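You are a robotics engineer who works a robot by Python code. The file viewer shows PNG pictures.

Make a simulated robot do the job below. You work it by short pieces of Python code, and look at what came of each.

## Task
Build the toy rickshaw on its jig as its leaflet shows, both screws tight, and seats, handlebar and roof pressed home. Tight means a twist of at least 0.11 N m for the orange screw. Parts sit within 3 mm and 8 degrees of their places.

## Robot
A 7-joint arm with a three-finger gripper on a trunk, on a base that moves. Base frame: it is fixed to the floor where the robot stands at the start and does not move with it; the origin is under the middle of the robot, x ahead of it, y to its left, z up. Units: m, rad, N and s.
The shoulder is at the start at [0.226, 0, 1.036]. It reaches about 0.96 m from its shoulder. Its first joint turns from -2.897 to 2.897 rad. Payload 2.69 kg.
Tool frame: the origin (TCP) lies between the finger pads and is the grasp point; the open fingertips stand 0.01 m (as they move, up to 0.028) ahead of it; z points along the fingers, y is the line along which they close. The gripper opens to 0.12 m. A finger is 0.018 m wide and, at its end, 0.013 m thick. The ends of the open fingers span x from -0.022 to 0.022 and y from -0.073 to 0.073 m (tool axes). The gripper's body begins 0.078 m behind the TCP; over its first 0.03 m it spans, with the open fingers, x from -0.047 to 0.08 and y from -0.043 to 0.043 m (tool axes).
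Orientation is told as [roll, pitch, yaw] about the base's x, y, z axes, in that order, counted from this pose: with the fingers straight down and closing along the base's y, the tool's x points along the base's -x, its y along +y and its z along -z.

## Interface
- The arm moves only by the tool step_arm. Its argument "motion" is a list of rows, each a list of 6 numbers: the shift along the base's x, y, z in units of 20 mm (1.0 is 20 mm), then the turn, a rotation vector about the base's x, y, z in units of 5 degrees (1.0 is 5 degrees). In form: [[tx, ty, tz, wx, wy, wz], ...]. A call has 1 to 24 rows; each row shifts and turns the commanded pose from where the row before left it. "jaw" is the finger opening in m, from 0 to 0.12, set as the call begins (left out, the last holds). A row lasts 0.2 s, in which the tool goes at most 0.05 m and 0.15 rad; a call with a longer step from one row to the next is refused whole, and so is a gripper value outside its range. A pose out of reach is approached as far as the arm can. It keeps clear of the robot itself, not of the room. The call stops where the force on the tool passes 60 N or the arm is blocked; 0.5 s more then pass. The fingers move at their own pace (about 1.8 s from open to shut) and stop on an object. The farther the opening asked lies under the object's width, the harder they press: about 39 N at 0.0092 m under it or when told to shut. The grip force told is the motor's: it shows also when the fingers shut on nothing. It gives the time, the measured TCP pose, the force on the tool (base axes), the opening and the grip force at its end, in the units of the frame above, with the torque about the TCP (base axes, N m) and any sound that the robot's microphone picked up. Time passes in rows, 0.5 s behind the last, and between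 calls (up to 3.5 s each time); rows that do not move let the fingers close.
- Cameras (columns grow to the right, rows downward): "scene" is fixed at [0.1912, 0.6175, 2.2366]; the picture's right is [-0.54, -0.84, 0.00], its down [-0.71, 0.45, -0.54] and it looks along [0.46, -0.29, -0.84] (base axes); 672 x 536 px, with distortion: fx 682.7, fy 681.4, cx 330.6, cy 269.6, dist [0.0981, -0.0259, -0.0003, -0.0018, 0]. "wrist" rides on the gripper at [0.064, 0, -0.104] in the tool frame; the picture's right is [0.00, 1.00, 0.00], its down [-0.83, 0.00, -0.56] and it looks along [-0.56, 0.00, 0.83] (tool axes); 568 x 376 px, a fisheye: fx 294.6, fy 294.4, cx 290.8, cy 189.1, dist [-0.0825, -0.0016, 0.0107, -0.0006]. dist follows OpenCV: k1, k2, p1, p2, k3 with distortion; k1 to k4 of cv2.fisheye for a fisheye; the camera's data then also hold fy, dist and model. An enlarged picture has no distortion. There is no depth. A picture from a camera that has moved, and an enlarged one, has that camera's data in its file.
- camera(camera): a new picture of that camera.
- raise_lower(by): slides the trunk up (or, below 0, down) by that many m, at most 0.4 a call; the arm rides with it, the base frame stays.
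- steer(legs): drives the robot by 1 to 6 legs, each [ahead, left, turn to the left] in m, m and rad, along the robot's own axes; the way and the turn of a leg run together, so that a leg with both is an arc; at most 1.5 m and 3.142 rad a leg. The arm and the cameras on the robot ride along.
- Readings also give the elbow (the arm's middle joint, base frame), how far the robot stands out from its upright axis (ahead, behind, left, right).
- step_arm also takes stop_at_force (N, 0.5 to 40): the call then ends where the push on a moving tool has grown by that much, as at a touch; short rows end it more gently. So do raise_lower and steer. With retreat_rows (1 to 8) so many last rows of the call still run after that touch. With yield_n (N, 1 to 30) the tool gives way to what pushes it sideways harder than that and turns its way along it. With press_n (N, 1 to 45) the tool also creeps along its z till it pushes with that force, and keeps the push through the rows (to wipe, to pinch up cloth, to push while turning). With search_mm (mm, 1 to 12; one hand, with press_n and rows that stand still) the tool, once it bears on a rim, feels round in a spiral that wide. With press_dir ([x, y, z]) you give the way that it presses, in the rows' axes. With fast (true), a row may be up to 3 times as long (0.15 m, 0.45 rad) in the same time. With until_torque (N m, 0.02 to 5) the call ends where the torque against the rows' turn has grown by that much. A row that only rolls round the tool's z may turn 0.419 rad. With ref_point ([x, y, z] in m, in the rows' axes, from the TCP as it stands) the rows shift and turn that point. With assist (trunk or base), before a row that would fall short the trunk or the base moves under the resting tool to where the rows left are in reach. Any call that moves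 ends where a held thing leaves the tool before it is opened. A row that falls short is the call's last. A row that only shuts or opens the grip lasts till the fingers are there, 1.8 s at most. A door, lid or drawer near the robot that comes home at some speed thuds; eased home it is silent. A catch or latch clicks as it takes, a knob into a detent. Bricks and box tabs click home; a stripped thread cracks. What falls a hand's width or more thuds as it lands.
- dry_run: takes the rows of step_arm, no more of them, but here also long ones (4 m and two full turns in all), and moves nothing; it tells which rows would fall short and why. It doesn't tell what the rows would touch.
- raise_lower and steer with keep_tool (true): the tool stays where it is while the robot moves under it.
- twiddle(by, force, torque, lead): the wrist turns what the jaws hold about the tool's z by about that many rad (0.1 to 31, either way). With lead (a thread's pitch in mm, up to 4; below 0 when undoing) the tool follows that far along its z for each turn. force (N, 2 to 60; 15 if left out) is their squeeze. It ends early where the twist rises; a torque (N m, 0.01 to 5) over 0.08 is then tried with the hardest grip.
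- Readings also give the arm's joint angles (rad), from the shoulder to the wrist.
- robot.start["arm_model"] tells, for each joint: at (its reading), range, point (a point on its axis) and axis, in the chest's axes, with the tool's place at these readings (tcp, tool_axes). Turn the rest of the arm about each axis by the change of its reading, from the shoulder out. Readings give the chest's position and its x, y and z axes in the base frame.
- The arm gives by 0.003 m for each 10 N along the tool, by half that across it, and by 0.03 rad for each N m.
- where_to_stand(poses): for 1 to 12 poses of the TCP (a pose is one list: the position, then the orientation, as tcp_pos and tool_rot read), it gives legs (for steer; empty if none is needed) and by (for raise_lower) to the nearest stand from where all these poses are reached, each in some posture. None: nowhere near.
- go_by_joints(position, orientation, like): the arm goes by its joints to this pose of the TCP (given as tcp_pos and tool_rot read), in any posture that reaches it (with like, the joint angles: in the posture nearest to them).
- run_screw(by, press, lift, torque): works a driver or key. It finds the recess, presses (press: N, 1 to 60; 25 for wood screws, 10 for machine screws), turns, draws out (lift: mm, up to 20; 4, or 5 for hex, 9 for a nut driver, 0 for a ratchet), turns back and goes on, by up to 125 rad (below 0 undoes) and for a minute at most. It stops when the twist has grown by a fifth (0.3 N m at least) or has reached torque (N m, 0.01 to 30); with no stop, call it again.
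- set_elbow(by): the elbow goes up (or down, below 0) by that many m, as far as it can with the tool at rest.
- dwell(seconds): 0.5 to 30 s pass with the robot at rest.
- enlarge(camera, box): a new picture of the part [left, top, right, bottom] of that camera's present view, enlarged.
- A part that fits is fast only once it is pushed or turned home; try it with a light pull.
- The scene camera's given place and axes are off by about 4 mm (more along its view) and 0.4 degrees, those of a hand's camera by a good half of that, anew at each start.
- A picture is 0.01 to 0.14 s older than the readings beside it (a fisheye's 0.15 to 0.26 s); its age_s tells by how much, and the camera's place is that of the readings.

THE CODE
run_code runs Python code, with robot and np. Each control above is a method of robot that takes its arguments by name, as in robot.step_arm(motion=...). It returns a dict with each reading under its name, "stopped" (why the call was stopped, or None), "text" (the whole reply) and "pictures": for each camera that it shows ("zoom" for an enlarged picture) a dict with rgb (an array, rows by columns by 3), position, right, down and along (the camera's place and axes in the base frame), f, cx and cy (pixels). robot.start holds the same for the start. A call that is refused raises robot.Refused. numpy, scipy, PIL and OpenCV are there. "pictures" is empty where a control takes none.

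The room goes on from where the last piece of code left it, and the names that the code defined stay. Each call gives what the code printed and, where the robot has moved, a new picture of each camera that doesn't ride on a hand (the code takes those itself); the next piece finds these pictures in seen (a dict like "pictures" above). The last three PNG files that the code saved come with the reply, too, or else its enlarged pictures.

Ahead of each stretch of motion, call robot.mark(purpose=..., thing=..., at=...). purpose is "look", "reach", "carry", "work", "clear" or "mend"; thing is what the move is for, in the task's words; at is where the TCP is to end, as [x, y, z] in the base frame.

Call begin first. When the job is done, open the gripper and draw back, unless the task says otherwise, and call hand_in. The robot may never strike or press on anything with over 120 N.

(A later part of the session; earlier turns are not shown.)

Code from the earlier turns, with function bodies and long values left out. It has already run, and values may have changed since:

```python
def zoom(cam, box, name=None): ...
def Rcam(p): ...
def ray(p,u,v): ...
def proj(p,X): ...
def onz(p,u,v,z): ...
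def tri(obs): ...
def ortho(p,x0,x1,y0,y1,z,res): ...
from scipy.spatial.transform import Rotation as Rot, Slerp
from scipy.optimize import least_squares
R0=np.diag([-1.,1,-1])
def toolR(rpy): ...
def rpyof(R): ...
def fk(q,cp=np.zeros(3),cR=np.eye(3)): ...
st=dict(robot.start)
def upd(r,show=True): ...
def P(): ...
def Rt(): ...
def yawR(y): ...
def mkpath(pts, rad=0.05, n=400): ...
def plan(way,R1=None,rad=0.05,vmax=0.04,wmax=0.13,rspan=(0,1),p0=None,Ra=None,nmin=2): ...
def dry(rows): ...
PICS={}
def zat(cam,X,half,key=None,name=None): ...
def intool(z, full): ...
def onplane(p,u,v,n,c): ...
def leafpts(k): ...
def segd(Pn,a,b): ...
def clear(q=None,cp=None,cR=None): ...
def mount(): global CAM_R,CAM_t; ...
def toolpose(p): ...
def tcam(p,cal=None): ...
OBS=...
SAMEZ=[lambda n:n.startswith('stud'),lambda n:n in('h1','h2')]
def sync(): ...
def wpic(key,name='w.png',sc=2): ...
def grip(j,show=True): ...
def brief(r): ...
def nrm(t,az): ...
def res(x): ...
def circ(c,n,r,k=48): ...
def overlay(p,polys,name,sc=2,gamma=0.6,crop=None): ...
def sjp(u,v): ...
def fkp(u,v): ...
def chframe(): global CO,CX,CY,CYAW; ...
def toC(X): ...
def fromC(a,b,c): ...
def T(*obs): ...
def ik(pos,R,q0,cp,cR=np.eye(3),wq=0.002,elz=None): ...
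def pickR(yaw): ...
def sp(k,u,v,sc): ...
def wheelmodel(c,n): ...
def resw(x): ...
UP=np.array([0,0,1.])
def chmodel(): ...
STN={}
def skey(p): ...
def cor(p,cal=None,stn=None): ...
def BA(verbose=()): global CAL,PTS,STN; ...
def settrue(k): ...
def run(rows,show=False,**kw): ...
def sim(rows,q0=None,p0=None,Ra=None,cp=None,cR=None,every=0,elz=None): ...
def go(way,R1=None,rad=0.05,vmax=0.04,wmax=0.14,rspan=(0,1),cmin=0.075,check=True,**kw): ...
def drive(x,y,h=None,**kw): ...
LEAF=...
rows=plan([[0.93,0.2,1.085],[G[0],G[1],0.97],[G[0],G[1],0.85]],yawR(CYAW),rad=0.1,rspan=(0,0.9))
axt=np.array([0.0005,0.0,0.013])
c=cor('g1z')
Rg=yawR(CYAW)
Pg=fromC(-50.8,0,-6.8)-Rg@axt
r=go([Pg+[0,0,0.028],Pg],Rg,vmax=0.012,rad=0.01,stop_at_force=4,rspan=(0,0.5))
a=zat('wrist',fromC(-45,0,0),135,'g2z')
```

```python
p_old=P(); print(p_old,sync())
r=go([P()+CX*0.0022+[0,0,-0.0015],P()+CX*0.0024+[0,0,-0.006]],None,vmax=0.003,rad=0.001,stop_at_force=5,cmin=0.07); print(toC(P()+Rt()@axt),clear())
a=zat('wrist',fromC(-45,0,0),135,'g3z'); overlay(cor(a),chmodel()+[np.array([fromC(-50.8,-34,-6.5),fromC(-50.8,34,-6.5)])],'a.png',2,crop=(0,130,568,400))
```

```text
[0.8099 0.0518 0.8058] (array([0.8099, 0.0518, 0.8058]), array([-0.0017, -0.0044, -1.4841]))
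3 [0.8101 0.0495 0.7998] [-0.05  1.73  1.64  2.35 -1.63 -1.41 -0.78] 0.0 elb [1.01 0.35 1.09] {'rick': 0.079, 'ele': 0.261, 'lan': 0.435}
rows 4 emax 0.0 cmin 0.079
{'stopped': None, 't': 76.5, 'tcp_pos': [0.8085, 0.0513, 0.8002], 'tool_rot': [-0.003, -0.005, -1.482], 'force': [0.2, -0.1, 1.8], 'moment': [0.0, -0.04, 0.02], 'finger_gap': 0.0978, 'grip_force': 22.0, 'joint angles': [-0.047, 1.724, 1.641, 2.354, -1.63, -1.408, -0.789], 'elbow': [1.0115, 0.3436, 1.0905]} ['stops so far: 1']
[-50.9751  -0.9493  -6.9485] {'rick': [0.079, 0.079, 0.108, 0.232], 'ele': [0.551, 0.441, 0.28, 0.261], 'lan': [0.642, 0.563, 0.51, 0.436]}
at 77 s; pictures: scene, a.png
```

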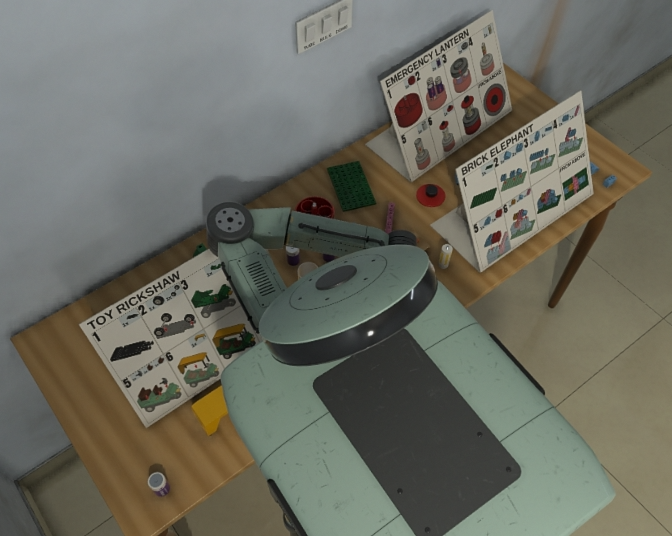

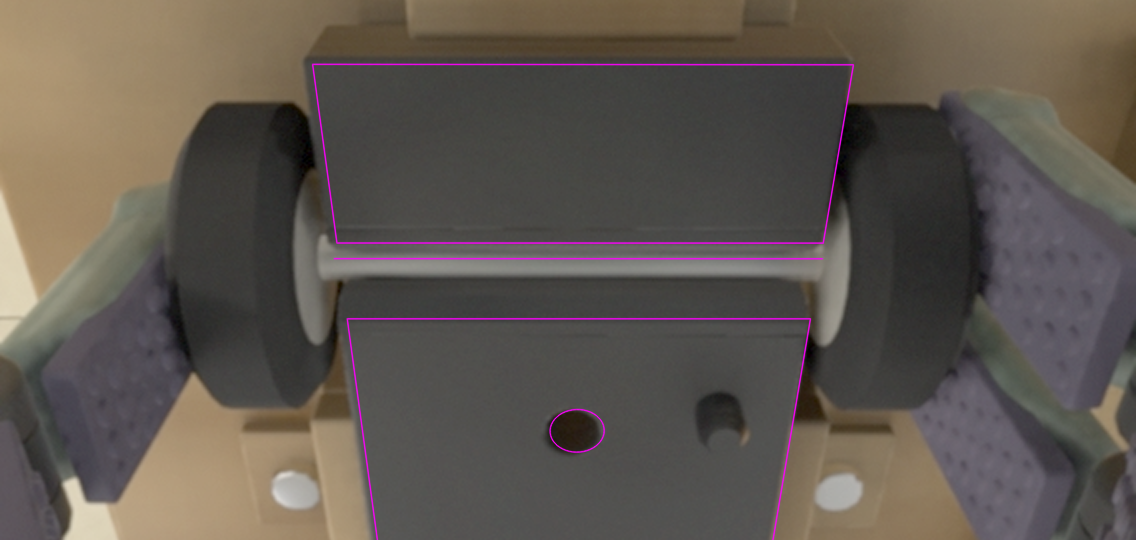

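```python
OBS['h1'].append(sp('g2z',572.5,916,2)); OBS['h2'].append(sp('g2z',574.5,693,2)); OBS['bolt'].append(sp('g2z',306,753,2)); OBS['bolt2'].append(sp('g2z',830,755,2))
OBS['pin2']=[sp('g2z',714,698,2),('j0z',369,404),('sj',257,220),('j1all',158,366)]
OBS['cRN'].append(sp('g2z',319,340,2)); OBS['cRF'].append(sp('g2z',833,340,2))
print('pin2',toC(T(*OBS['pin2'])[0]))
print('rear far hole',T(sp('b1',308,820,2),sp('sbody',696,236,1.5),('p1back',508,118)))
print('rear near hole',T(sp('b1',248,603,2),('p1back',488,177)))
print('front far hole',T(sp('b1',884,812,2),sp('sbody',259,475,1.5),('p1back',345,226)))
print('front mid hole',T(sp('b1',870,708,2),('p1back',335,254)))
print('front near hole',T(sp('b1',872,595,2),('p1back',321,283)))
print(T(sp('b1',781,674,2),('b0',291,306)),T(sp('b1',587,677,2),('b0',202,309)),T(sp('b1',676,629,2),('b0',250,295)))
c=cor('b1')
def b1p(u,v,z): return onz(c,(u+.5)/2-.5,(v+.5)/2-.5,z)
zf=0.7645
H1=b1p(781,674,zf);H2=b1p(587,677,zf); BO=(H1+H2)/2; bx=(b1p(830,535,zf)-b1p(555,537,zf))+(b1p(840,800,zf)-b1p(560,803,zf))+(H1-H2); bx/=np.linalg.norm(bx); by=np.cross(UP,bx)
print(BO,np.linalg.norm(H1-H2),np.arctan2(bx[1],bx[0]))
def toB(X): d=X-BO; return np.round(np.array([d@bx,d@by,d[2]])*1000,1)
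for n,uv in dict(p1=(796,758),p2=(556,588),s1=(676,629),s2=(688,720),r1=(423,607),r2=(453,747),e1=(825,535),e2=(835,800),wall1=(357,575),wall2=(403,790),side=(553,797)).items(): print(n,toB(b1p(*uv,zf)))
for n,uv in dict(fh1=(872,595),fh2=(870,708),fh3=(884,812),d1=(824,558),d2=(906,556),d3=(848,844),d4=(918,844)).items(): print(n,toB(b1p(*uv,0.808)))
for n,uv in dict(rh1=(248,603),rh2=(308,820),d1=(213,567),d2=(272,565),d3=(291,851),d4=(343,850)).items(): print(n,toB(b1p(*uv,0.808)))
for n,uv in dict(f1=(537,455),f2=(551,546),f3=(598,815),f4=(607,885),y=(1046,632)).items(): print(n,toB(b1p(*uv,0.778)))
```

```text
pin2 [-29.6519  21.0096   6.1677]
rear far hole (array([1.2168, 0.2221, 0.8076]), array([1.7, 1.2, 0.8]))
rear near hole (array([1.1679, 0.2191, 0.8072]), array([1.2, 1.2]))
front far hole (array([1.2097, 0.364 , 0.8073]), array([2. , 1.3, 1.3]))
front mid hole (array([1.1847, 0.3607, 0.8067]), array([1., 1.]))
front near hole (array([1.1607, 0.3614, 0.8068]), array([1.3, 1.3]))
(array([1.1855, 0.3338, 0.7646]), array([1.1, 1.1])) (array([1.1883, 0.283 , 0.7643]), array([1.2, 1.2])) (array([1.1758, 0.3074, 0.7645]), array([1.1, 1.1]))
[1.1861 0.3093 0.7645] 0.05067808330470755 1.6210738205368398
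p1 [ 27.3 -20.8   0. ]
p2 [-29.5  20.8   0. ]
s1 [-0.5 11.1  0. ]
s2 [ -0.4 -10.9   0. ]
r1 [-64.2  16.8   0. ]
r2 [-64.2 -17.1   0. ]
e1 [39.5 32.   0. ]
e2 [ 36.8 -31.8   0. ]
wall1 [-79.1  24.2   0. ]
wall2 [-80.2 -28.    0. ]
side [-39.9 -30.3   0. ]
fh1 [54.2 23.9 43.5]
fh2 [52.2 -0.1 43.5]
fh3 [ 54.  -24.1  43.5]
d1 [44.  31.5 43.5]
d2 [62.4 31.7 43.5]
d3 [ 44.6 -31.7  43.5]
d4 [ 61.9 -31.9  43.5]
rh1 [-87.8  23.7  43.5]
rh2 [-87.7 -24.5  43.5]
d1 [-93.4  31.   43.5]
d2 [-80.1  31.3  43.5]
d3 [-94.  -32.   43.5]
d4 [-81.  -31.9  43.5]
f1 [-24.9  50.4  13.5]
f2 [-25.2  31.5  13.5]
f3 [-24.7 -31.7  13.5]
f4 [-25.4 -50.3  13.5]
y [94.2 11.4 13.5]
at 77 s; pictures: none, as the robot has not moved
```

```python
BYAW=np.arctan2(bx[1],bx[0]); Gb=BO+bx*0.003
sync()
rows=plan([P()+[0,0,0.14],[1.14,0.11,1.0],[Gb[0],Gb[1],0.95],[Gb[0],Gb[1],0.865]],yawR(BYAW-0.02),rad=0.09,rspan=(0.1,0.93),wmax=0.148,vmax=0.045); sim(rows,every=3);
```

```text
0 [0.8095 0.0498 0.8067] [-0.05  1.73  1.62  2.36 -1.65 -1.42 -0.79] 0.0 elb [1.01 0.35 1.09] {'rick': 0.083, 'ele': 0.262, 'lan': 0.437}
3 [0.8104 0.0499 0.8679] [-0.08  1.8   1.45  2.33 -1.81 -1.49 -0.75] 0.0 elb [1.01 0.36 1.12] {'rick': 0.111, 'ele': 0.262, 'lan': 0.447}
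6 [0.8483 0.0568 0.9369] [-0.18  1.9   1.31  2.23 -1.98 -1.56 -1.  ] 0.0 elb [0.99 0.39 1.16] {'rick': 0.152, 'ele': 0.266, 'lan': 0.448}
9 [0.9244 0.0707 0.9608] [-0.3   1.94  1.32  2.09 -2.01 -1.58 -1.18] 0.0 elb [0.98 0.43 1.17] {'rick': 0.168, 'ele': 0.273, 'lan': 0.42}
12 [1.0035 0.0851 0.9752] [-0.36  1.98  1.39  1.91 -2.02 -1.6  -1.36] 0.0 elb [0.97 0.45 1.19] {'rick': 0.18, 'ele': 0.294, 'lan': 0.393}
15 [1.0821 0.1022 0.9886] [-0.36  2.01  1.47  1.69 -2.02 -1.61 -1.55] 0.0 elb [0.97 0.44 1.19] {'rick': 0.166, 'ele': 0.336, 'lan': 0.377}
18 [1.1433 0.1532 0.9878] [-0.43  2.03  1.54  1.56 -2.02 -1.6  -1.77] 0.0 elb [0.96 0.46 1.2 ] {'rick': 0.144, 'ele': 0.41, 'lan': 0.404}
21 [1.167  0.229  0.9705] [-0.58  2.04  1.59  1.59 -2.04 -1.55 -2.05] 0.0 elb [0.94 0.51 1.2 ] {'rick': 0.12, 'ele': 0.488, 'lan': 0.472}
24 [1.1823 0.2961 0.9296] [-0.7   2.03  1.67  1.62 -2.02 -1.46 -2.35] 0.0 elb [0.92 0.54 1.19] {'rick': 0.131, 'ele': 0.555, 'lan': 0.535}
27 [1.186  0.3123 0.8718] [-0.72  1.96  1.76  1.66 -1.96 -1.36 -2.44] 0.0 elb [0.92 0.55 1.17] {'rick': 0.129, 'ele': 0.571, 'lan': 0.55}
28 [1.186  0.3123 0.865 ] [-0.71  1.96  1.77  1.66 -1.95 -1.35 -2.44] 0.0 elb [0.93 0.56 1.17] {'rick': 0.124, 'ele': 0.571, 'lan': 0.55}
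rows 29 emax 0.0 cmin 0.083
at 77 s; pictures: none, as the robot has not moved
```

```python
def plan(way,R1=None,rad=0.05,vmax=0.04,wmax=0.14,rspan=(0,1),p0=None,Ra=None,nmin=2,rv=None):
    p0=P() if p0 is None else p0; Ra=Rt() if Ra is None else Ra
    if R1 is None: R1=Ra
    way=np.atleast_2d(np.array(way,float)); pts,d=mkpath([p0]+list(way),rad); L=d[-1]
    if rv is None: rv=Rot.from_matrix(R1@Ra.T).as_rotvec()
    for n in range(nmin,200):
        k=max(1,min(3,n//3)); w=np.array([min(1,(i+1)/(k+1),(n-i)/(k+1)) for i in range(n)]); s=np.r_[0,np.cumsum(w)]/w.sum()
        X=np.stack([np.interp(s*L,d,pts[:,j]) for j in range(3)],1)
        tt=np.linspace(0,1,n+1); t0,t1=np.interp(rspan,s,tt); a=np.clip((tt-t0)/(t1-t0),0,1)
        dX=np.diff(X,axis=0); dA=np.diff(a)[:,None]*rv
        if np.linalg.norm(dX,axis=1).max()<=vmax and np.linalg.norm(dA,axis=1).max()<=wmax: break
    return np.hstack([dX/0.02,dA/np.radians(5)]).tolist()
robot.mark(purpose='clear',thing='rear axle',at=(P()+[0,0,0.06]).round(4).tolist())
r=grip(0.112,False); brief(r); sync()
robot.mark(purpose='reach',thing='body',at=[1.186,0.312,0.786])
r=go([P()+[0,0,0.14],[1.14,0.11,1.0],[Gb[0],Gb[1],0.95],[Gb[0],Gb[1],0.865]],yawR(BYAW-0.02),rad=0.09,rspan=(0.05,0.99),wmax=0.149,vmax=0.045,cmin=0.07); print(clear(),P(),st['tool_rot'])
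wpic('b3f','w.png'); a=zat('wrist',BO,110,'b3'); overlay(cor(a),[H1[None],H2[None]],'a.png',2)
```

```text
{'stopped': None, 't': 77.3, 'tcp_pos': [0.8089, 0.0488, 0.7986], 'tool_rot': [-0.003, -0.005, -1.482], 'force': [0.4, -0.7, 0.1], 'moment': [-0.01, -0.02, 0.0], 'finger_gap': 0.1125, 'grip_force': 0.1, 'joint angles': [-0.047, 1.723, 1.642, 2.354, -1.627, -1.408, -0.791], 'elbow': [1.0115, 0.3436, 1.0905]} ['mean force: [-0.12, 0.3, 0.1]', 'stops so far: 1']
23 [1.186  0.3123 0.865 ] [-0.72  1.93  1.74  1.66 -1.92 -1.38 -2.45] 0.0 elb [0.93 0.56 1.16] {'rick': 0.12, 'ele': 0.571, 'lan': 0.55}
rows 24 emax 0.0 cmin 0.082
{'stopped': None, 't': 82.5, 'tcp_pos': [1.1879, 0.3132, 0.8663], 'tool_rot': [0.002, 0.005, 1.605], 'force': [0.0, -0.2, 0.1], 'moment': [-0.05, -0.01, 0.0], 'finger_gap': 0.1125, 'grip_force': 0.1, 'joint angles': [-0.733, 1.843, 1.658, 1.656, -1.84, -1.461, -2.478], 'elbow': [0.9308, 0.567, 1.1322]} ['stops so far: 1']
{'rick': [0.149, 0.109, 0.107, 0.138], 'ele': [0.616, 0.717, 0.58, 0.573], 'lan': [0.813, 0.786, 0.563, 0.552]} [1.1887 0.3131 0.8654] [0.0007 0.0047 1.6033]
at 83 s; pictures: scene, w.png, a.png
```

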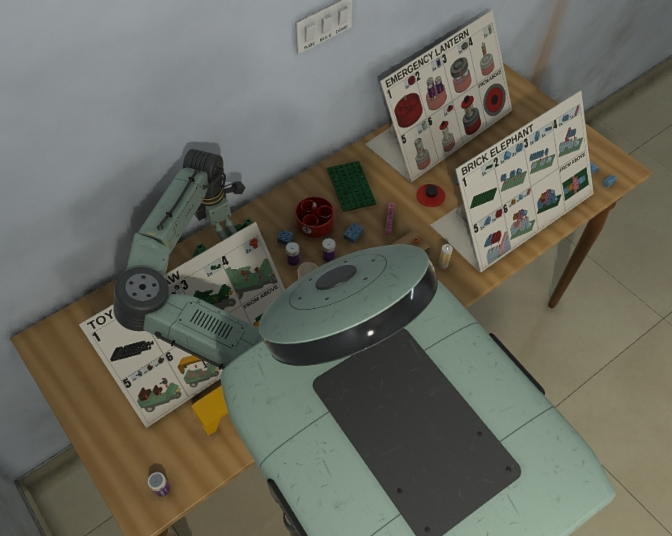

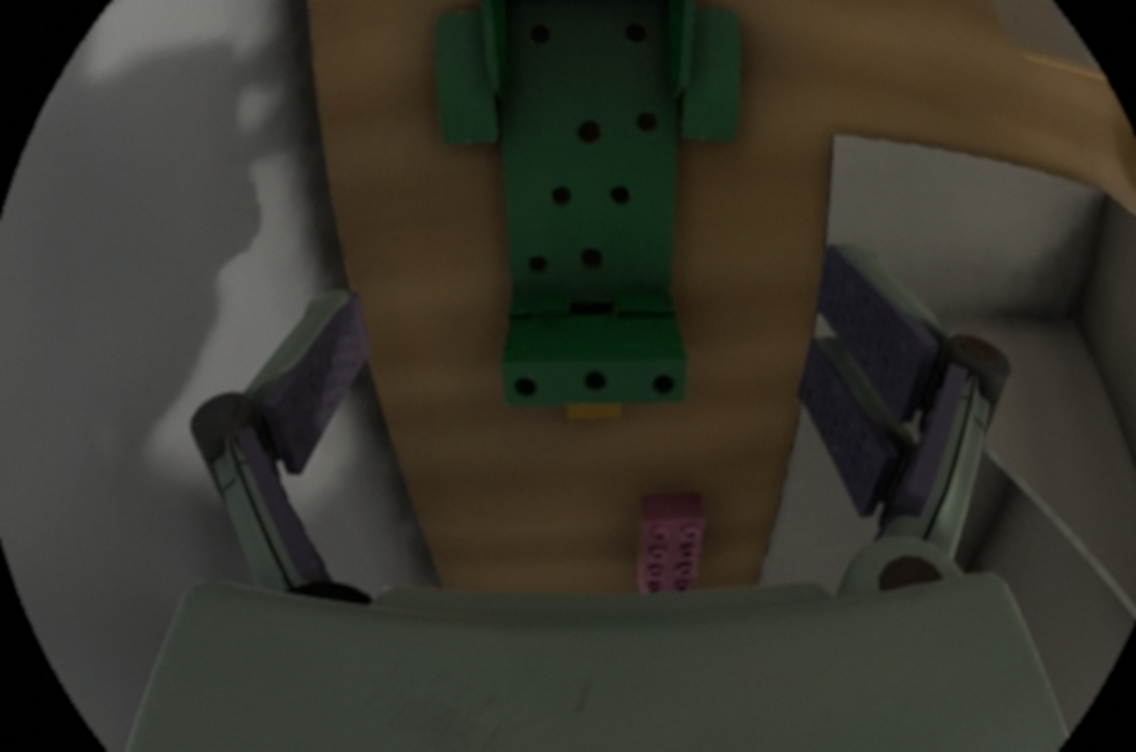

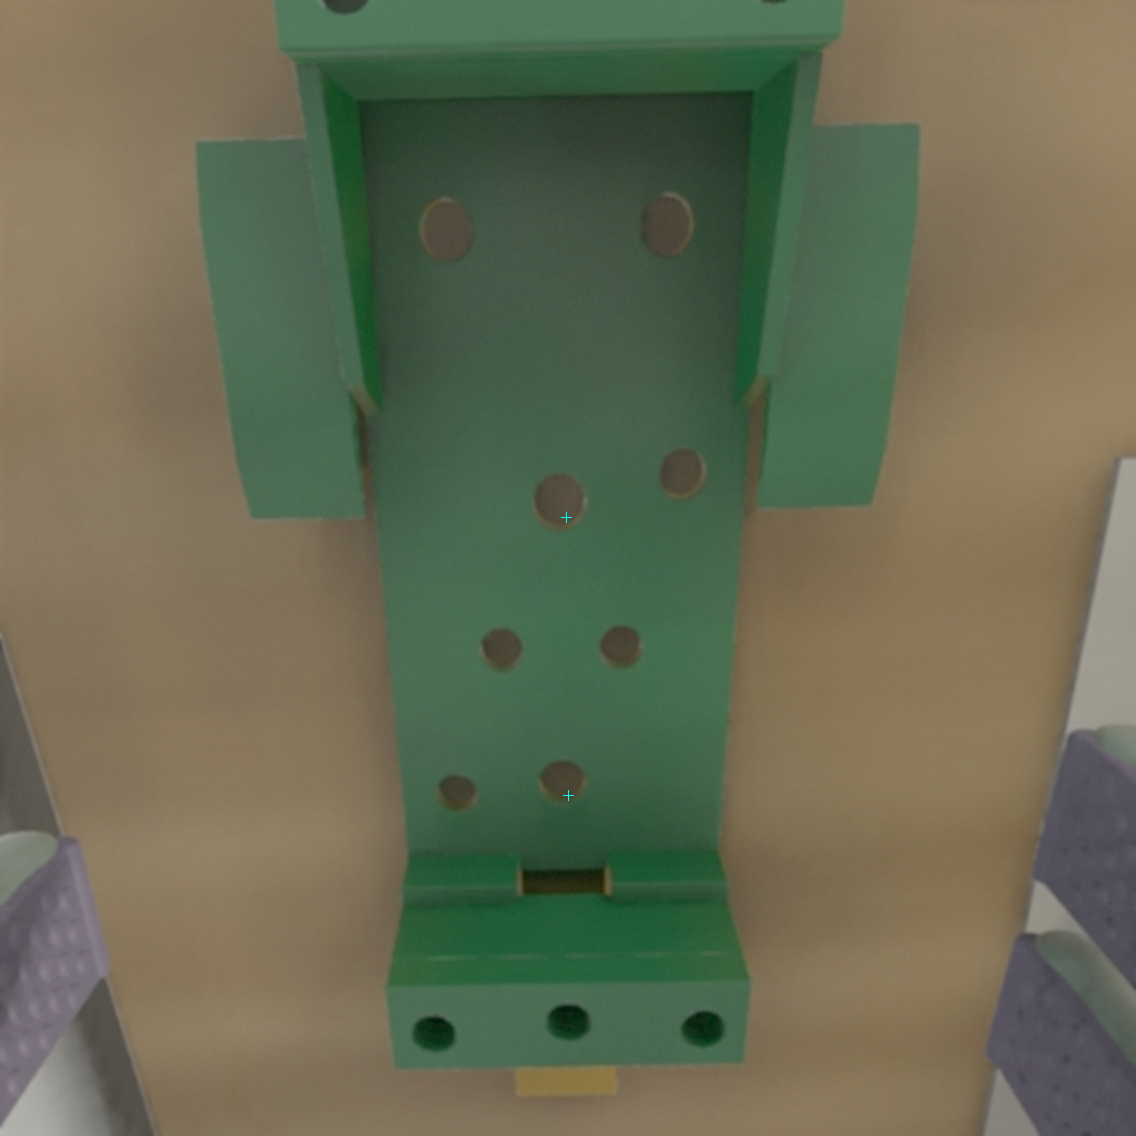

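```python
bo={'B_h1':[(781,674),(562.5,782),(291,306)],'B_h2':[(587,677),(560,501.5),(202,309)],'B_p1':[(796,758),(457,793)],'B_p2':[(556,588),(682.5,473.5)],
'B_s1':[(676,629),(621,647),(250,295)],'B_s2':[(688,720),(501,649.5),(241,319)],'B_r1':[(423,607),(667,225)],'B_r2':[(453,747),(446,230)]}
for n,v in bo.items(): OBS[n]=[sp('b1',*v[0],2),sp('b3',*v[1],2)]+([('b0',*v[2])] if len(v)>2 else [])
OBS['D_R']=[sp('b1',884,812,2),sp('sbody',259,475,1.5),('p1back',345,226),sp('b3',433.5,1033,2)]
OBS['D_M']=[sp('b1',870,708,2),('p1back',335,254),sp('b3',568.5,1022,2)]
OBS['D_L']=[sp('b1',872,595,2),('p1back',321,283),sp('b3',703.5,1028.5,2)]
OBS['E_R']=[sp('b1',308,820,2),sp('sbody',696,236,1.5),('p1back',508,118)]; OBS['E_L']=[sp('b1',248,603,2),('p1back',488,177)]
OBS['foot2']=[sp('b1',494,218,2),sp('b3',1119,458,2)]
SAMEZ+=[lambda n:n.startswith('B_'),lambda n:n.startswith('D_'),lambda n:n.startswith('E_'),lambda n:n.startswith('foot')]
s=BA(('B_h1','foot2','stud_1','h1')); chframe(); print(STN[skey(PICS['b3'])])
BO=(PTS['B_h1']+PTS['B_h2'])/2; bx=PTS['B_h1']-(PTS['B_r1']+PTS['B_r2'])/2; bx[2]=0; bx/=np.linalg.norm(bx); by=np.cross(UP,bx); BYAW=np.arctan2(bx[1],bx[0]); print(BO,BYAW)
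BM={}
for n in PTS:
    if n[:2] in('B_','D_','E_'): BM[n]=toB(PTS[n]); print(n,BM[n])
for n,o in dict(dashL=[sp('b1',824,558,2),sp('b3',749,980,2)],fenderL=[sp('b1',551,546,2),sp('b3',759,507,2)],footR=[sp('b3',403,892,2),('p1back',409,253)],footRb=[sp('b3',408,857,2),('p1back',433,276)],rwall=[sp('b1',272,565,2),sp('b3',839,35,2)]).items():
    X,e=T(*o); print(n,toB(X),e)
c=cor('b3'); print(toB(onz(c,204,428,BO[2])),toB(onz(c,282,435,BO[2])),toB(onz(c,179,50,BO[2])),toB(onz(c,376,46,BO[2])),toB(onz(c,190,205,BO[2])))
```

```text
cal [ 0.0023 -0.0021 -0.0065 -0.0024  0.0038  0.004   0.0043 -0.001  -0.0024  0.0022  0.0017  0.001 ] 
sd [0.0004 0.0002 0.0011 0.0012 0.0016 0.0013 0.0036 0.0036 0.0035 0.0021 0.0025 0.0015] 
tipz,ins [ 0.0085  0.0264  0.0257 -0.0001] rms 0.42965078738592266
lanc [ 1.207  -0.5917  0.818 ] [1.3 1.2 1.4 0.5]
h1 [ 0.8165 -0.0259  0.7943] [0.1 0.2 0.1 0.1 0.1 0.2]
stud_1 [0.7296 0.387  0.7814] [0.2 0.4 0.3]
sc1 [ 0.942  -0.0838  0.7808] [0.  0.6 0.9 1.2]
B_h1 [1.186  0.3334 0.7635] [0.1 0.1 0.1]
foot2 [1.0932 0.2729 0.7612] [0.1 0.1]
chassis [ 0.8143 -0.0004  0.7943] -1.4826878757454809 0.08810845104941567
[ 0.0001  0.0005  0.0004  0.0002  0.0002 -0.0003]
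[1.1874 0.308  0.7635] 1.624430814286543
B_h1 [25.5 -0.  -0. ]
B_h2 [-25.5   0.    0. ]
B_p1 [ 27.3 -20.9  -0. ]
B_p2 [-29.5  21.   -0. ]
B_s1 [-0.5 11.  -0. ]
B_s2 [ -0.5 -11.   -0. ]
B_r1 [-64.3  17.   -0. ]
B_r2 [-64.3 -17.   -0. ]
D_R [ 54.5 -24.2  44.3]
D_M [52.7  0.  44.3]
D_L [54.6 24.  44.3]
E_R [-87.6 -24.   44.7]
E_L [-87.6  24.1  44.6]
dashL [44.5 31.5 44.3] [0.1 0.1]
fenderL [-25.7  31.9  12.2] [0.4 0.4]
footR [ 40.6 -31.5  15.4] [0.5 0.5]
footRb [ 41.1 -32.1  -1.3] [0.4 0.4]
rwall [-80.6  31.7  43.1] [0.1 0.1]
[ 40.8 -31.6   0. ] [44.6  0.2  0. ] [-80.1 -28.7   0. ] [-79.9  28.7   0. ] [-40.  -29.5   0. ]
at 83 s; pictures: none, as the robot has not moved
```

```python
def tipz(g): return -0.0363+np.sqrt(0.063**2-(g/2-0.016)**2)
ZT=0.7577
r=upd(robot.set_elbow(by=0.10),False); brief(r); print(sync(),clear())
Gb=BO+bx*0.004; Pb=np.array([Gb[0],Gb[1],ZT+tipz(0.064)+0.0008])
r=go([Pb],yawR(BYAW),vmax=0.02,stop_at_force=4,jaw=0.08,cmin=0.07); print(P(),Pb,st['tool_rot'],clear())
a=zat('wrist',(295,150),140,'b4'); overlay(cor(a),[PTS[n][None] for n in BM],'a.png',2)
```

```text
{'stopped': None, 't': 83.6, 'tcp_pos': [1.1875, 0.3118, 0.8673], 'tool_rot': [0.0, 0.003, 1.603], 'force': [0.1, 1.0, -1.1], 'moment': [0.0, 0.0, 0.02], 'finger_gap': 0.1125, 'grip_force': 0.0, 'joint angles': [-0.649, 2.143, 1.977, 1.656, -2.161, -1.182, -2.344], 'elbow': [0.9189, 0.5252, 1.22]} ['stops so far: 1']
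(array([1.1888, 0.3129, 0.8666]), array([0.0003, 0.0031, 1.6009])) {'rick': [0.231, 0.176, 0.142, 0.138], 'ele': [0.615, 0.696, 0.578, 0.572], 'lan': [0.813, 0.771, 0.562, 0.55]}
6 [1.1871 0.312  0.7831] [-0.59  2.03  2.09  1.67 -2.05 -1.06 -2.42] 0.0 elb [0.94 0.52 1.18] {'rick': 0.091, 'ele': 0.571, 'lan': 0.55}
rows 7 emax 0.0 cmin 0.091
{'stopped': None, 't': 87.2, 'tcp_pos': [1.1847, 0.3114, 0.7832], 'tool_rot': [-0.004, -0.004, 1.628], 'force': [1.6, -0.2, 1.1], 'moment': [-0.07, 0.05, 0.03], 'finger_gap': 0.0807, 'grip_force': 0.2, 'joint angles': [-0.677, 1.871, 1.899, 1.686, -1.843, -1.225, -2.515], 'elbow': [0.9387, 0.555, 1.1316]} ['stops so far: 1']
[1.1856 0.3103 0.7841] [1.1871 0.312  0.7831] [-0.003  -0.0044  1.6286] {'rick': [0.145, 0.084, 0.072, 0.134], 'ele': [0.616, 0.702, 0.567, 0.567], 'lan': [0.813, 0.768, 0.551, 0.548]}
at 87 s; pictures: scene, a.png
```

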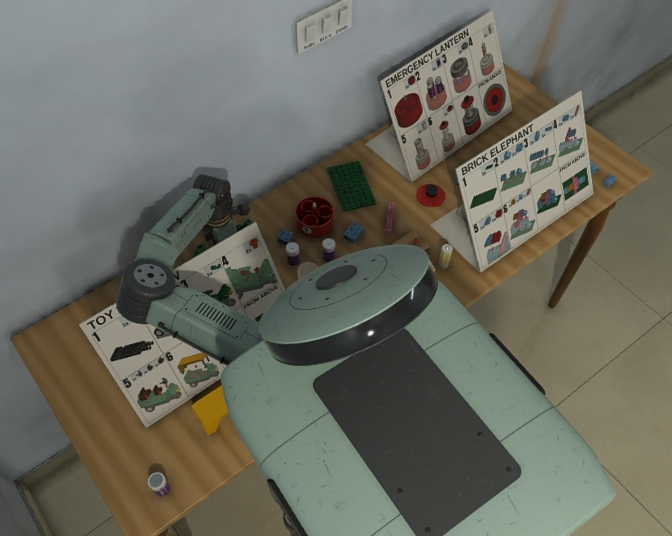

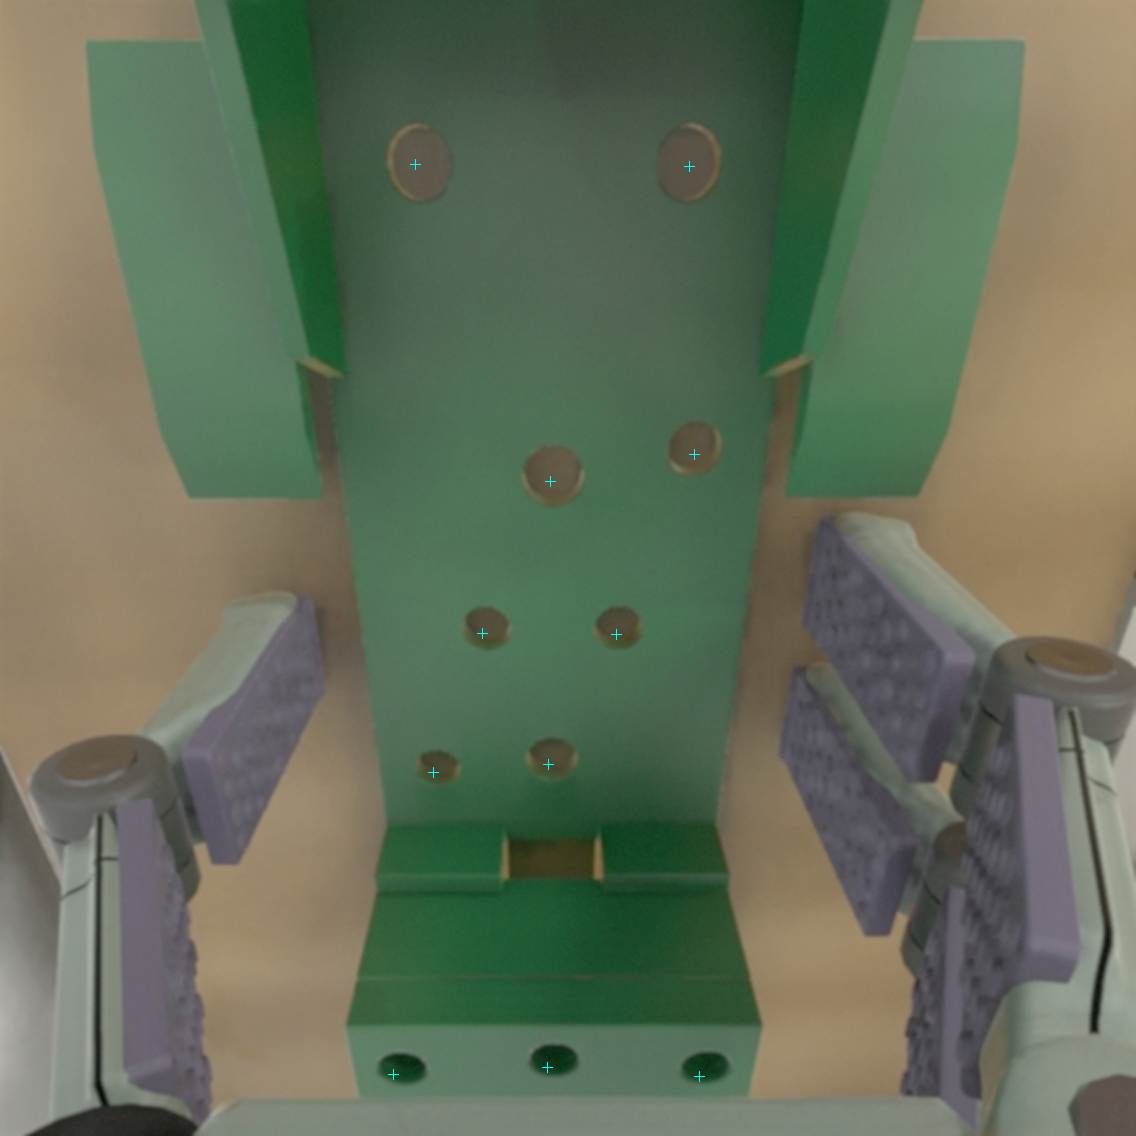

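```python
def pnp(cam,model,uvs,t0,R0_,rs=(0.02,0.02,0.05)):
    model=np.array(model,float); uvs=np.array(uvs,float)
    def res(x): return np.r_[(proj(cam,model@(Rot.from_rotvec(x[3:]).as_matrix()@R0_).T+x[:3])-uvs).ravel()/0.6,x[3:]/np.array(rs)]
    s=least_squares(res,np.r_[t0,0,0,0],x_scale=0.001); print('pnp t',s.x[:3],'rot',s.x[3:],'rms px',0.6*np.sqrt(np.mean(s.fun**2)))
    return s.x[:3],Rot.from_rotvec(s.x[3:]).as_matrix()@R0_
def half(l): return (np.array(l,float)+.5)/2-.5
BN=['B_h1','B_h2','B_p1','B_p2','B_s1','B_s2','B_r1','B_r2','D_R','D_M','D_L']; BMod=np.array([BM[n] for n in BN])/1000
uv=half([(552,758),(553.5,475.5),(438,767),(695,448),(619,628),(487,628),(689,162.5),(420,163),(402,1068),(554,1060),(706,1067)])
tb,Rb=pnp(tcam('b4'),BMod,uv,[0,0,0.02],R0)
print('tip z now',tipz(0.0807),'closed',tipz(0.064)); 
a=tcam('b4'); print(onplane(a,*half((820,520)),[0,1,0],0.0403),onplane(a,*half((311,597)),[0,1,0],-0.0403))
```

```text
pnp t [ 0.0028 -0.0009  0.0221] rot [ 0.0023 -0.0074 -0.0024] rms px 0.2619628564260865
tip z now 0.021804023096512005 closed 0.024634390946328494
[0.0215 0.0403 0.0222] [ 0.0086 -0.0403  0.0224]
at 87 s; pictures: none, as the robot has not moved
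```

```python
r=upd(robot.step_arm(motion=[[0.0008/0.02,0,-0.0022/0.02,0,0,0]]),False); brief(r)
r=grip(0.054,False); brief(r); print(sync())
a=zat('wrist',(295,150),140,'b5'); overlay(cor(a),[],'a.png',2)
```

```text
{'stopped': None, 't': 87.6, 'tcp_pos': [1.1848, 0.3115, 0.783], 'tool_rot': [0.001, -0.003, 1.628], 'force': [-1.2, 1.4, 3.5], 'moment': [-0.06, 0.1, -0.05], 'finger_gap': 0.0809, 'grip_force': 1.4, 'joint angles': [-0.675, 1.868, 1.899, 1.681, -1.845, -1.229, -2.512], 'elbow': [0.9419, 0.5518, 1.1302]} ['stops so far: 1']
{'stopped': None, 't': 88.5, 'tcp_pos': [1.1855, 0.3102, 0.787], 'tool_rot': [-0.001, -0.001, 1.627], 'force': [-1.5, 0.6, 10.7], 'moment': [-0.01, 0.21, -0.05], 'finger_gap': 0.0639, 'grip_force': 31.6, 'joint angles': [-0.675, 1.868, 1.894, 1.676, -1.85, -1.232, -2.508], 'elbow': [0.9419, 0.5518, 1.1302]} ['mean force: [-0.5, 1.31, 8.6]', 'stops so far: 1']
(array([1.1866, 0.3088, 0.786 ]), array([0.002 , 0.0019, 1.6267]))
at 89 s; pictures: scene, a.png
```

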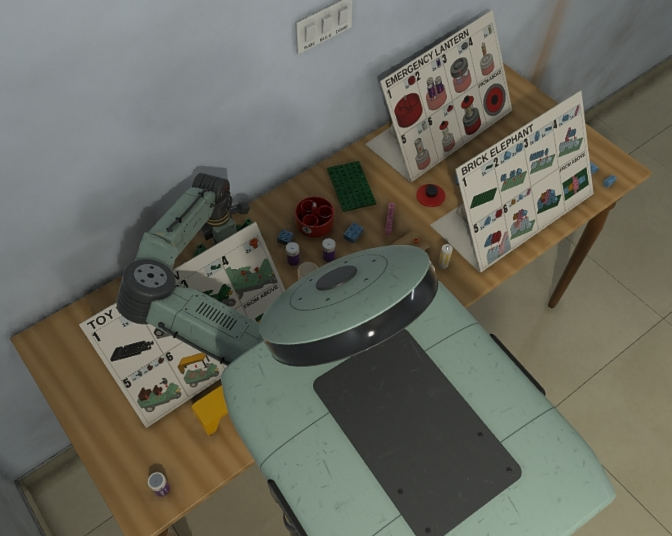

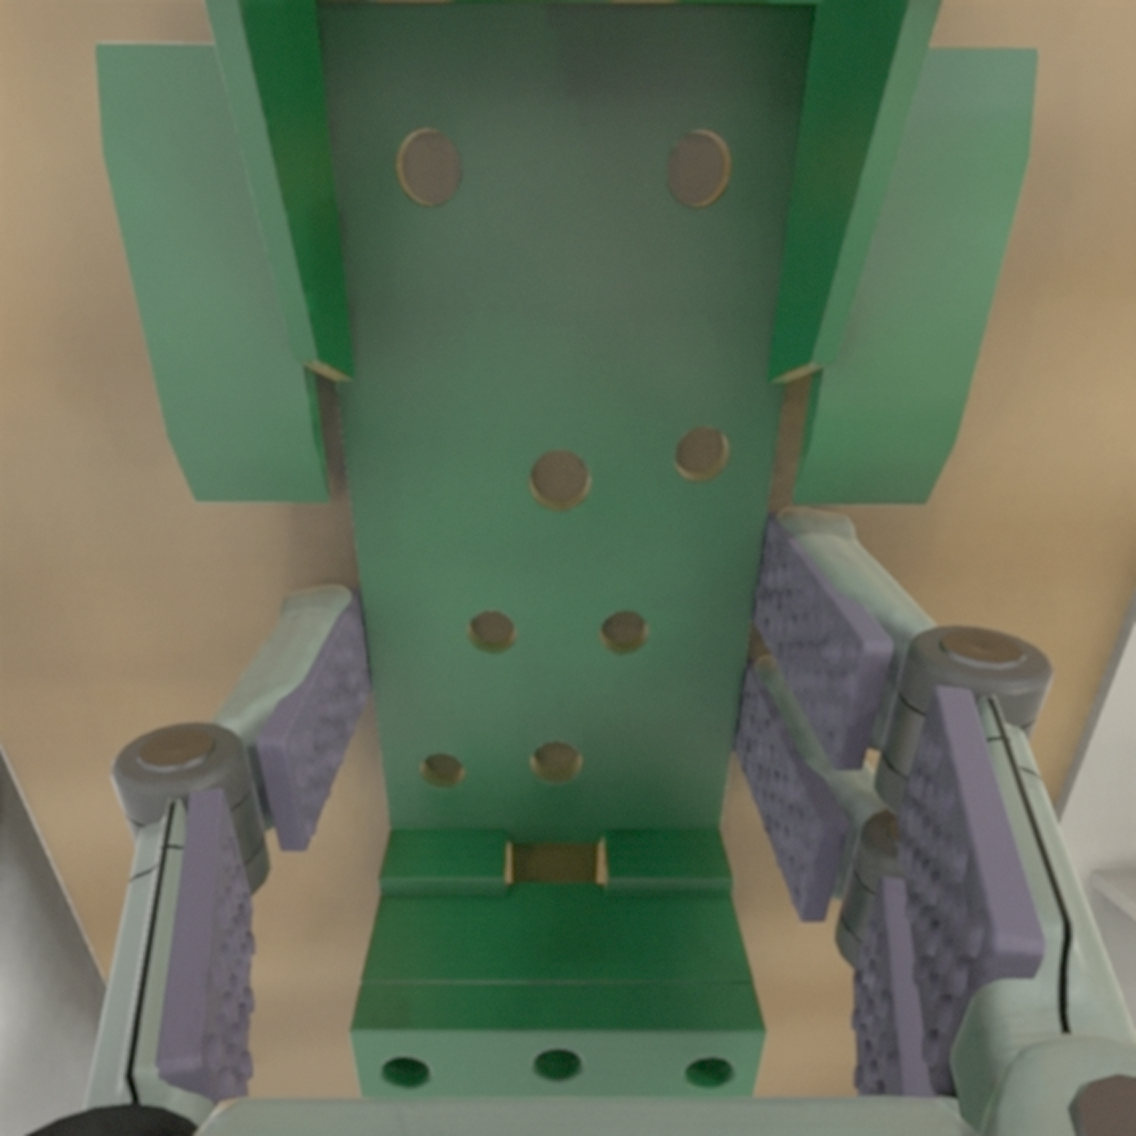

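```python
def sweep(rows,pts_t):
    p=P();R=Rt(); LP=np.vstack([leafpts(k) for k in LEAF]); dm=9; wm=9
    for r_ in np.array(rows):
        p=p+r_[:3]*0.02; R=Rot.from_rotvec(r_[3:]*np.radians(5)).as_matrix()@R; W=np.array(pts_t)@R.T+p
        dm=min(dm,np.linalg.norm(W[:,None]-LP[None],axis=2).min()); wm=min(wm,(1.32-0.09*W[:,1]-W[:,0]).min())
    print('sweep: leaflets',round(dm,3),'wall',round(wm,3)); return min(dm,wm)
bp=[[x,y,z] for x in(0.098,0.05,0,-0.08,-0.095) for y in(-0.05,0.05) for z in(0.028,-0.025)]
Gc=fromC(3,0,0)
rows=plan([P()+[0,0,0.17],[1.14,0.10,0.98],[Gc[0],Gc[1],0.93],[Gc[0],Gc[1],0.852]],yawR(CYAW),rad=0.08,rspan=(0.12,0.96),wmax=0.149,vmax=0.045,rv=np.array([0,0,CYAW-st['tool_rot'][2]]))
sim(rows,every=4); d=sweep(rows,bp)
```

```text
0 [1.1866 0.3088 0.7934] [-0.67  1.88  1.88  1.67 -1.86 -1.24 -2.5 ] 0.0 elb [0.94 0.55 1.14] {'rick': 0.079, 'ele': 0.569, 'lan': 0.547}
4 [1.1865 0.3081 0.8901] [-0.71  1.99  1.74  1.64 -1.99 -1.38 -2.39] 0.0 elb [0.92 0.55 1.18] {'rick': 0.137, 'ele': 0.568, 'lan': 0.546}
8 [1.1694 0.2317 0.9648] [-0.58  2.03  1.6   1.59 -2.03 -1.54 -1.93] 0.0 elb [0.94 0.51 1.2 ] {'rick': 0.121, 'ele': 0.492, 'lan': 0.474}
12 [1.1315 0.1207 0.9749] [-0.36  2.    1.55  1.57 -2.   -1.59 -1.58] 0.0 elb [0.97 0.44 1.19] {'rick': 0.165, 'ele': 0.376, 'lan': 0.375}
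16 [1.0298 0.065  0.9631] [-0.29  1.97  1.46  1.81 -1.99 -1.58 -1.31] 0.0 elb [0.98 0.42 1.18] {'rick': 0.174, 'ele': 0.282, 'lan': 0.361}
20 [0.9176 0.0293 0.9458] [-0.16  1.93  1.4   2.02 -1.97 -1.57 -1.06] 0.0 elb [0.99 0.38 1.17] {'rick': 0.161, 'ele': 0.231, 'lan': 0.389}
24 [ 0.821  -0.0013  0.8957] [ 0.04  1.85  1.45  2.15 -1.87 -1.51 -0.79] 0.0 elb [1.   0.31 1.14] {'rick': 0.134, 'ele': 0.211, 'lan': 0.416}
27 [ 0.8145 -0.0034  0.852 ] [ 0.07  1.8   1.55  2.18 -1.77 -1.46 -0.74] 0.0 elb [1.   0.3  1.12] {'rick': 0.112, 'ele': 0.208, 'lan': 0.407}
rows 28 emax 0.0 cmin 0.079
sweep: leaflets 0.071 wall 0.028
at 89 s; pictures: none, as the robot has not moved
```

```python
robot.mark(purpose='carry',thing='body',at=[round(Gc[0],4),round(Gc[1],4),0.822])
r=run(plan([P()+[0,0,0.06]],vmax=0.02)); brief(r); sync()
assert not r['stopped'] and r['finger_gap']>0.06
rows=plan([P()+[0,0,0.11],[1.14,0.10,0.98],[Gc[0],Gc[1],0.93],[Gc[0],Gc[1],0.852]],yawR(CYAW),rad=0.08,rspan=(0.04,0.99),wmax=0.1495,vmax=0.045,rv=np.array([0,0,CYAW-st['tool_rot'][2]]))
sim(rows); d=sweep(rows,bp); assert d>0.02 and sim.emax<0.002
r=run(rows); brief(r); print(sync(),clear())
wpic('c1f','w.png'); a=zat('wrist',(295,150),140,'c1'); overlay(cor(a),chmodel(),'a.png',2)
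```

```text
{'stopped': None, 't': 90.1, 'tcp_pos': [1.1862, 0.3107, 0.8413], 'tool_rot': [-0.001, -0.001, 1.627], 'force': [-0.2, -1.5, -1.8], 'moment': [0.03, 0.03, 0.02], 'finger_gap': 0.0639, 'grip_force': 37.9, 'joint angles': [-0.712, 1.895, 1.768, 1.674, -1.88, -1.351, -2.499], 'elbow': [0.9336, 0.5588, 1.1473]} ['stops so far: 1']
23 [ 0.8145 -0.0034  0.852 ] [ 0.07  1.77  1.53  2.18 -1.76 -1.49 -0.74] 0.0 elb [1.01 0.3  1.11] {'rick': 0.102, 'ele': 0.208, 'lan': 0.407}
rows 24 emax 0.0 cmin 0.102
sweep: leaflets 0.071 wall 0.028
{'stopped': None, 't': 95.4, 'tcp_pos': [0.8137, -0.0012, 0.8513], 'tool_rot': [0.001, -0.004, -1.48], 'force': [-0.7, -0.4, -1.1], 'moment': [-0.02, 0.02, 0.0], 'finger_gap': 0.0639, 'grip_force': 38.7, 'joint angles': [0.07, 1.689, 1.491, 2.19, -1.71, -1.562, -0.761], 'elbow': [1.0065, 0.3051, 1.0842]} ['stops so far: 1']
(array([ 0.8144, -0.0016,  0.8503]), array([ 0.0006, -0.0068, -1.4803])) {'rick': [0.076, 0.076, 0.134, 0.287], 'ele': [0.514, 0.4, 0.245, 0.21], 'lan': [0.605, 0.531, 0.5, 0.408]}
at 95 s; pictures: scene, w.png, a.png
```

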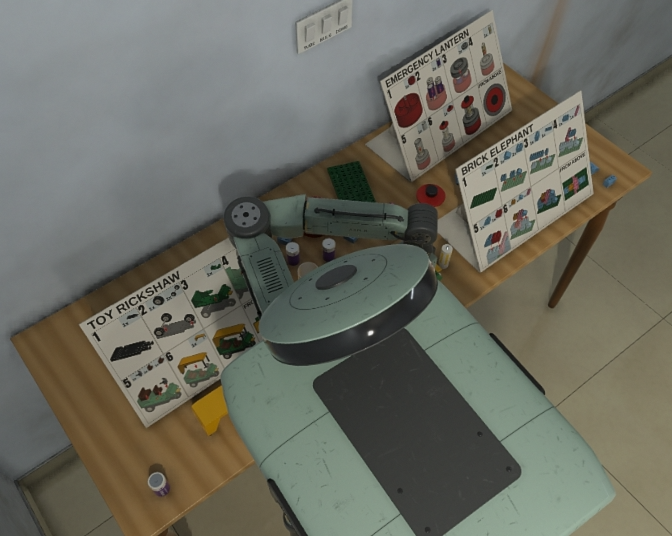

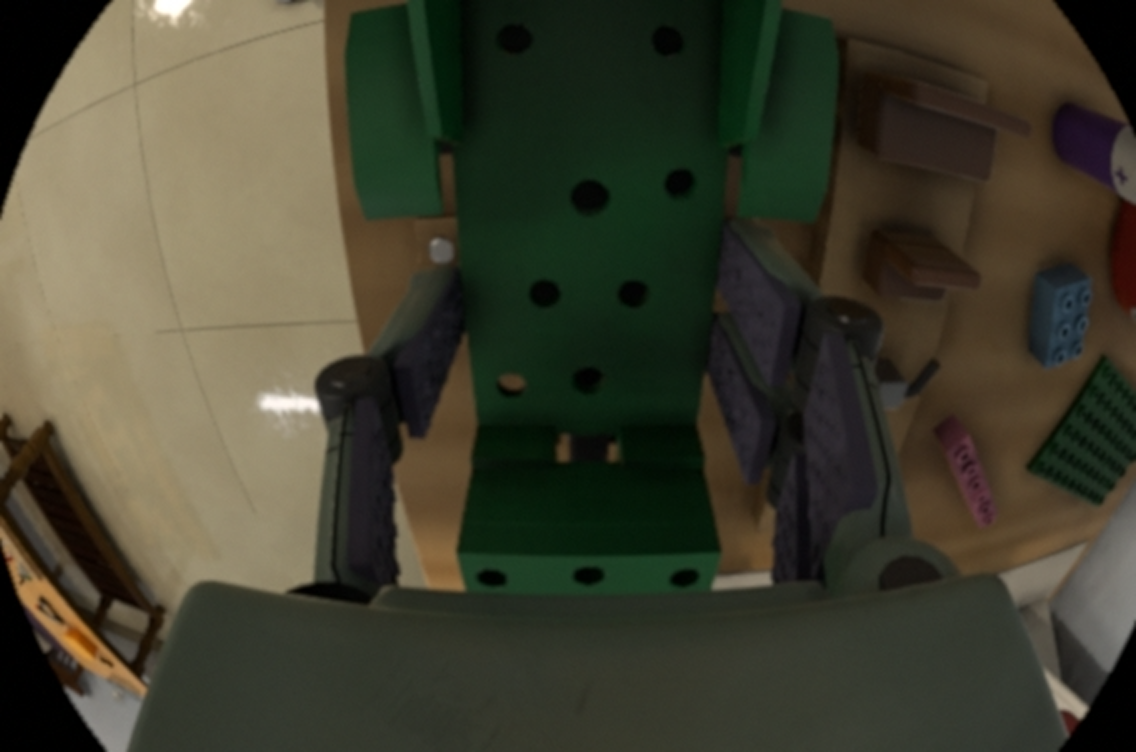

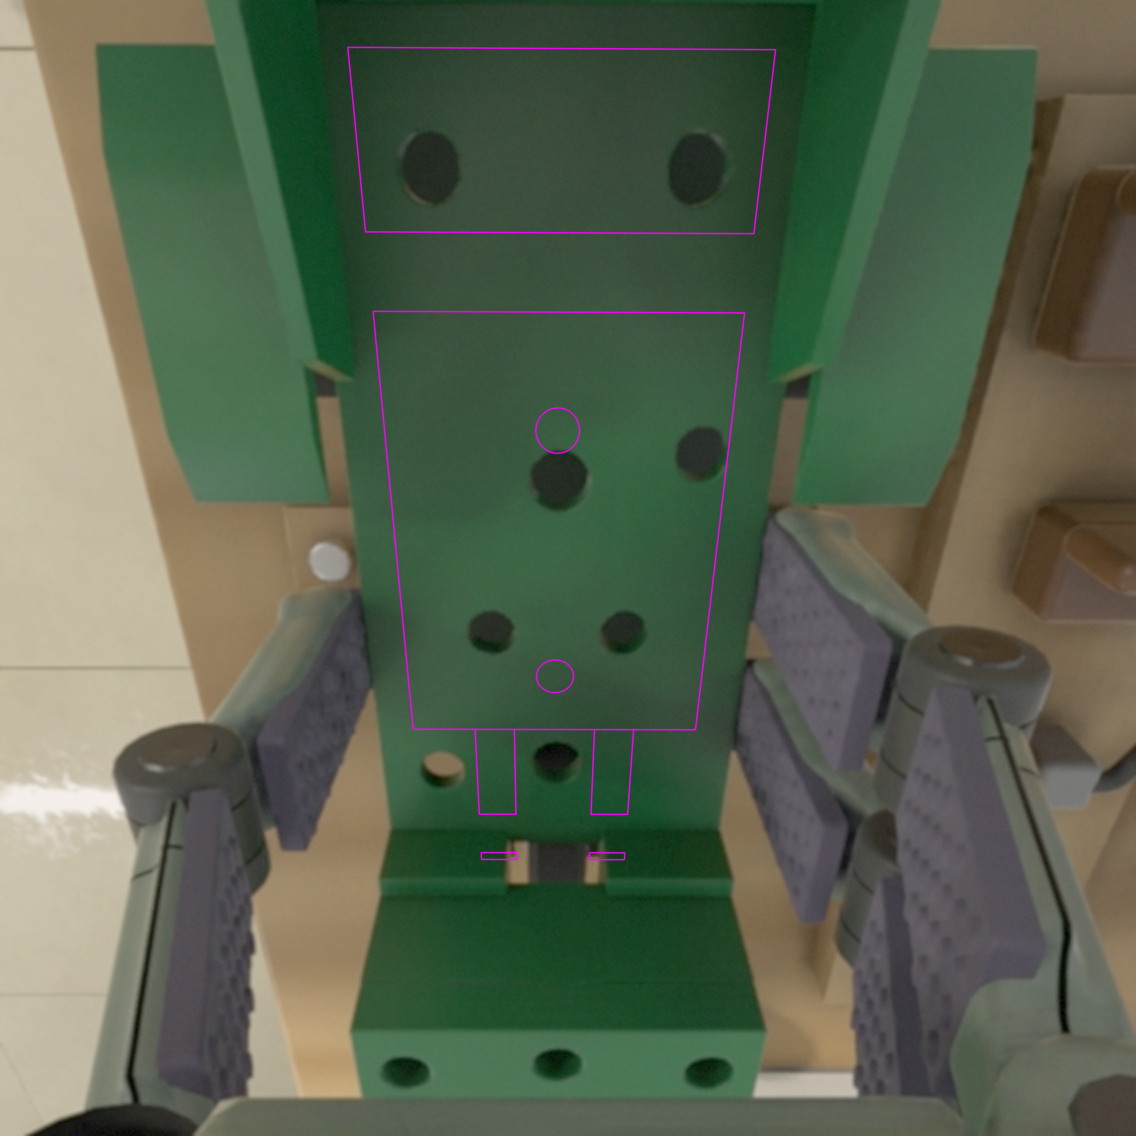

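```python
uv=half([(556,762),(560.5,480),(442.5,770.5),(702,453.5),(624.5,633),(492.5,632),(698.5,168.5),(429.5,167.5),(406,1072),(557,1064.5),(709,1072)])
tb,Rb=pnp(tcam('b5'),BMod,uv,[0,0,0.02],R0)
print('bolt seen',onz(cor('c1'),*half((328,561)),PTS['bolt'][2])-PTS['bolt'])
r=upd(robot.set_elbow(by=0.07),False); brief(r); print(sync(),clear())
RC=np.stack([CX,CY,UP],1)
def bodyerr(): 
    return toC(P()+Rt()@tb),Rot.from_matrix(RC.T@Rt()@Rb).as_rotvec()
print(bodyerr())
Rg=RC@Rb.T; Pg=fromC(0,0,13.5)-Rg@tb
r=go([Pg],Rg,vmax=0.01,stop_at_force=4); print(bodyerr())
a=zat('wrist',(295,150),100,'c2'); overlay(cor(a),[PTS[n][None] for n in('bolt','pin1','pin2','h1','h2')],'a.png',2,0.5)
```

```text
pnp t [ 0.0022 -0.      0.0216] rot [ 0.0001 -0.0059  0.0023] rms px 0.3027528282839358
bolt seen [-0.0007  0.0004  0.    ]
{'stopped': None, 't': 96.3, 'tcp_pos': [0.8136, -0.0011, 0.8515], 'tool_rot': [0.002, -0.004, -1.479], 'force': [-0.9, -0.2, -1.4], 'moment': [-0.01, -0.02, -0.04], 'finger_gap': 0.0639, 'grip_force': 37.9, 'joint angles': [0.065, 1.918, 1.604, 2.19, -1.836, -1.342, -0.716], 'elbow': [0.9927, 0.3074, 1.159]} ['stops so far: 1']
(array([ 0.8142, -0.0016,  0.8506]), array([ 0.0019, -0.0069, -1.4797])) {'rick': [0.151, 0.151, 0.174, 0.287], 'ele': [0.529, 0.414, 0.246, 0.21], 'lan': [0.633, 0.556, 0.503, 0.408]}
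(array([-0.8804, -0.1174, 34.6934]), array([ 0.0018, -0.0128,  0.0007]))
3 [ 0.8145 -0.0027  0.8294] [ 0.09  1.89  1.66  2.18 -1.8  -1.32 -0.72] 0.0 elb [0.99 0.3  1.15] {'rick': 0.141, 'ele': 0.209, 'lan': 0.403}
rows 4 emax 0.0 cmin 0.141
{'stopped': None, 't': 97.7, 'tcp_pos': [0.8147, -0.0033, 0.83], 'tool_rot': [0.0, 0.009, -1.478], 'force': [-0.6, 0.1, -0.3], 'moment': [-0.01, 0.02, -0.02], 'finger_gap': 0.0639, 'grip_force': 38.1, 'joint angles': [0.084, 1.829, 1.621, 2.18, -1.763, -1.389, -0.735], 'elbow': [0.998, 0.2982, 1.1286]} ['stops so far: 1']
(array([ 0.2149,  0.6121, 14.3211]), array([-0.0009,  0.0016,  0.0027]))
at 98 s; pictures: scene, a.png
```

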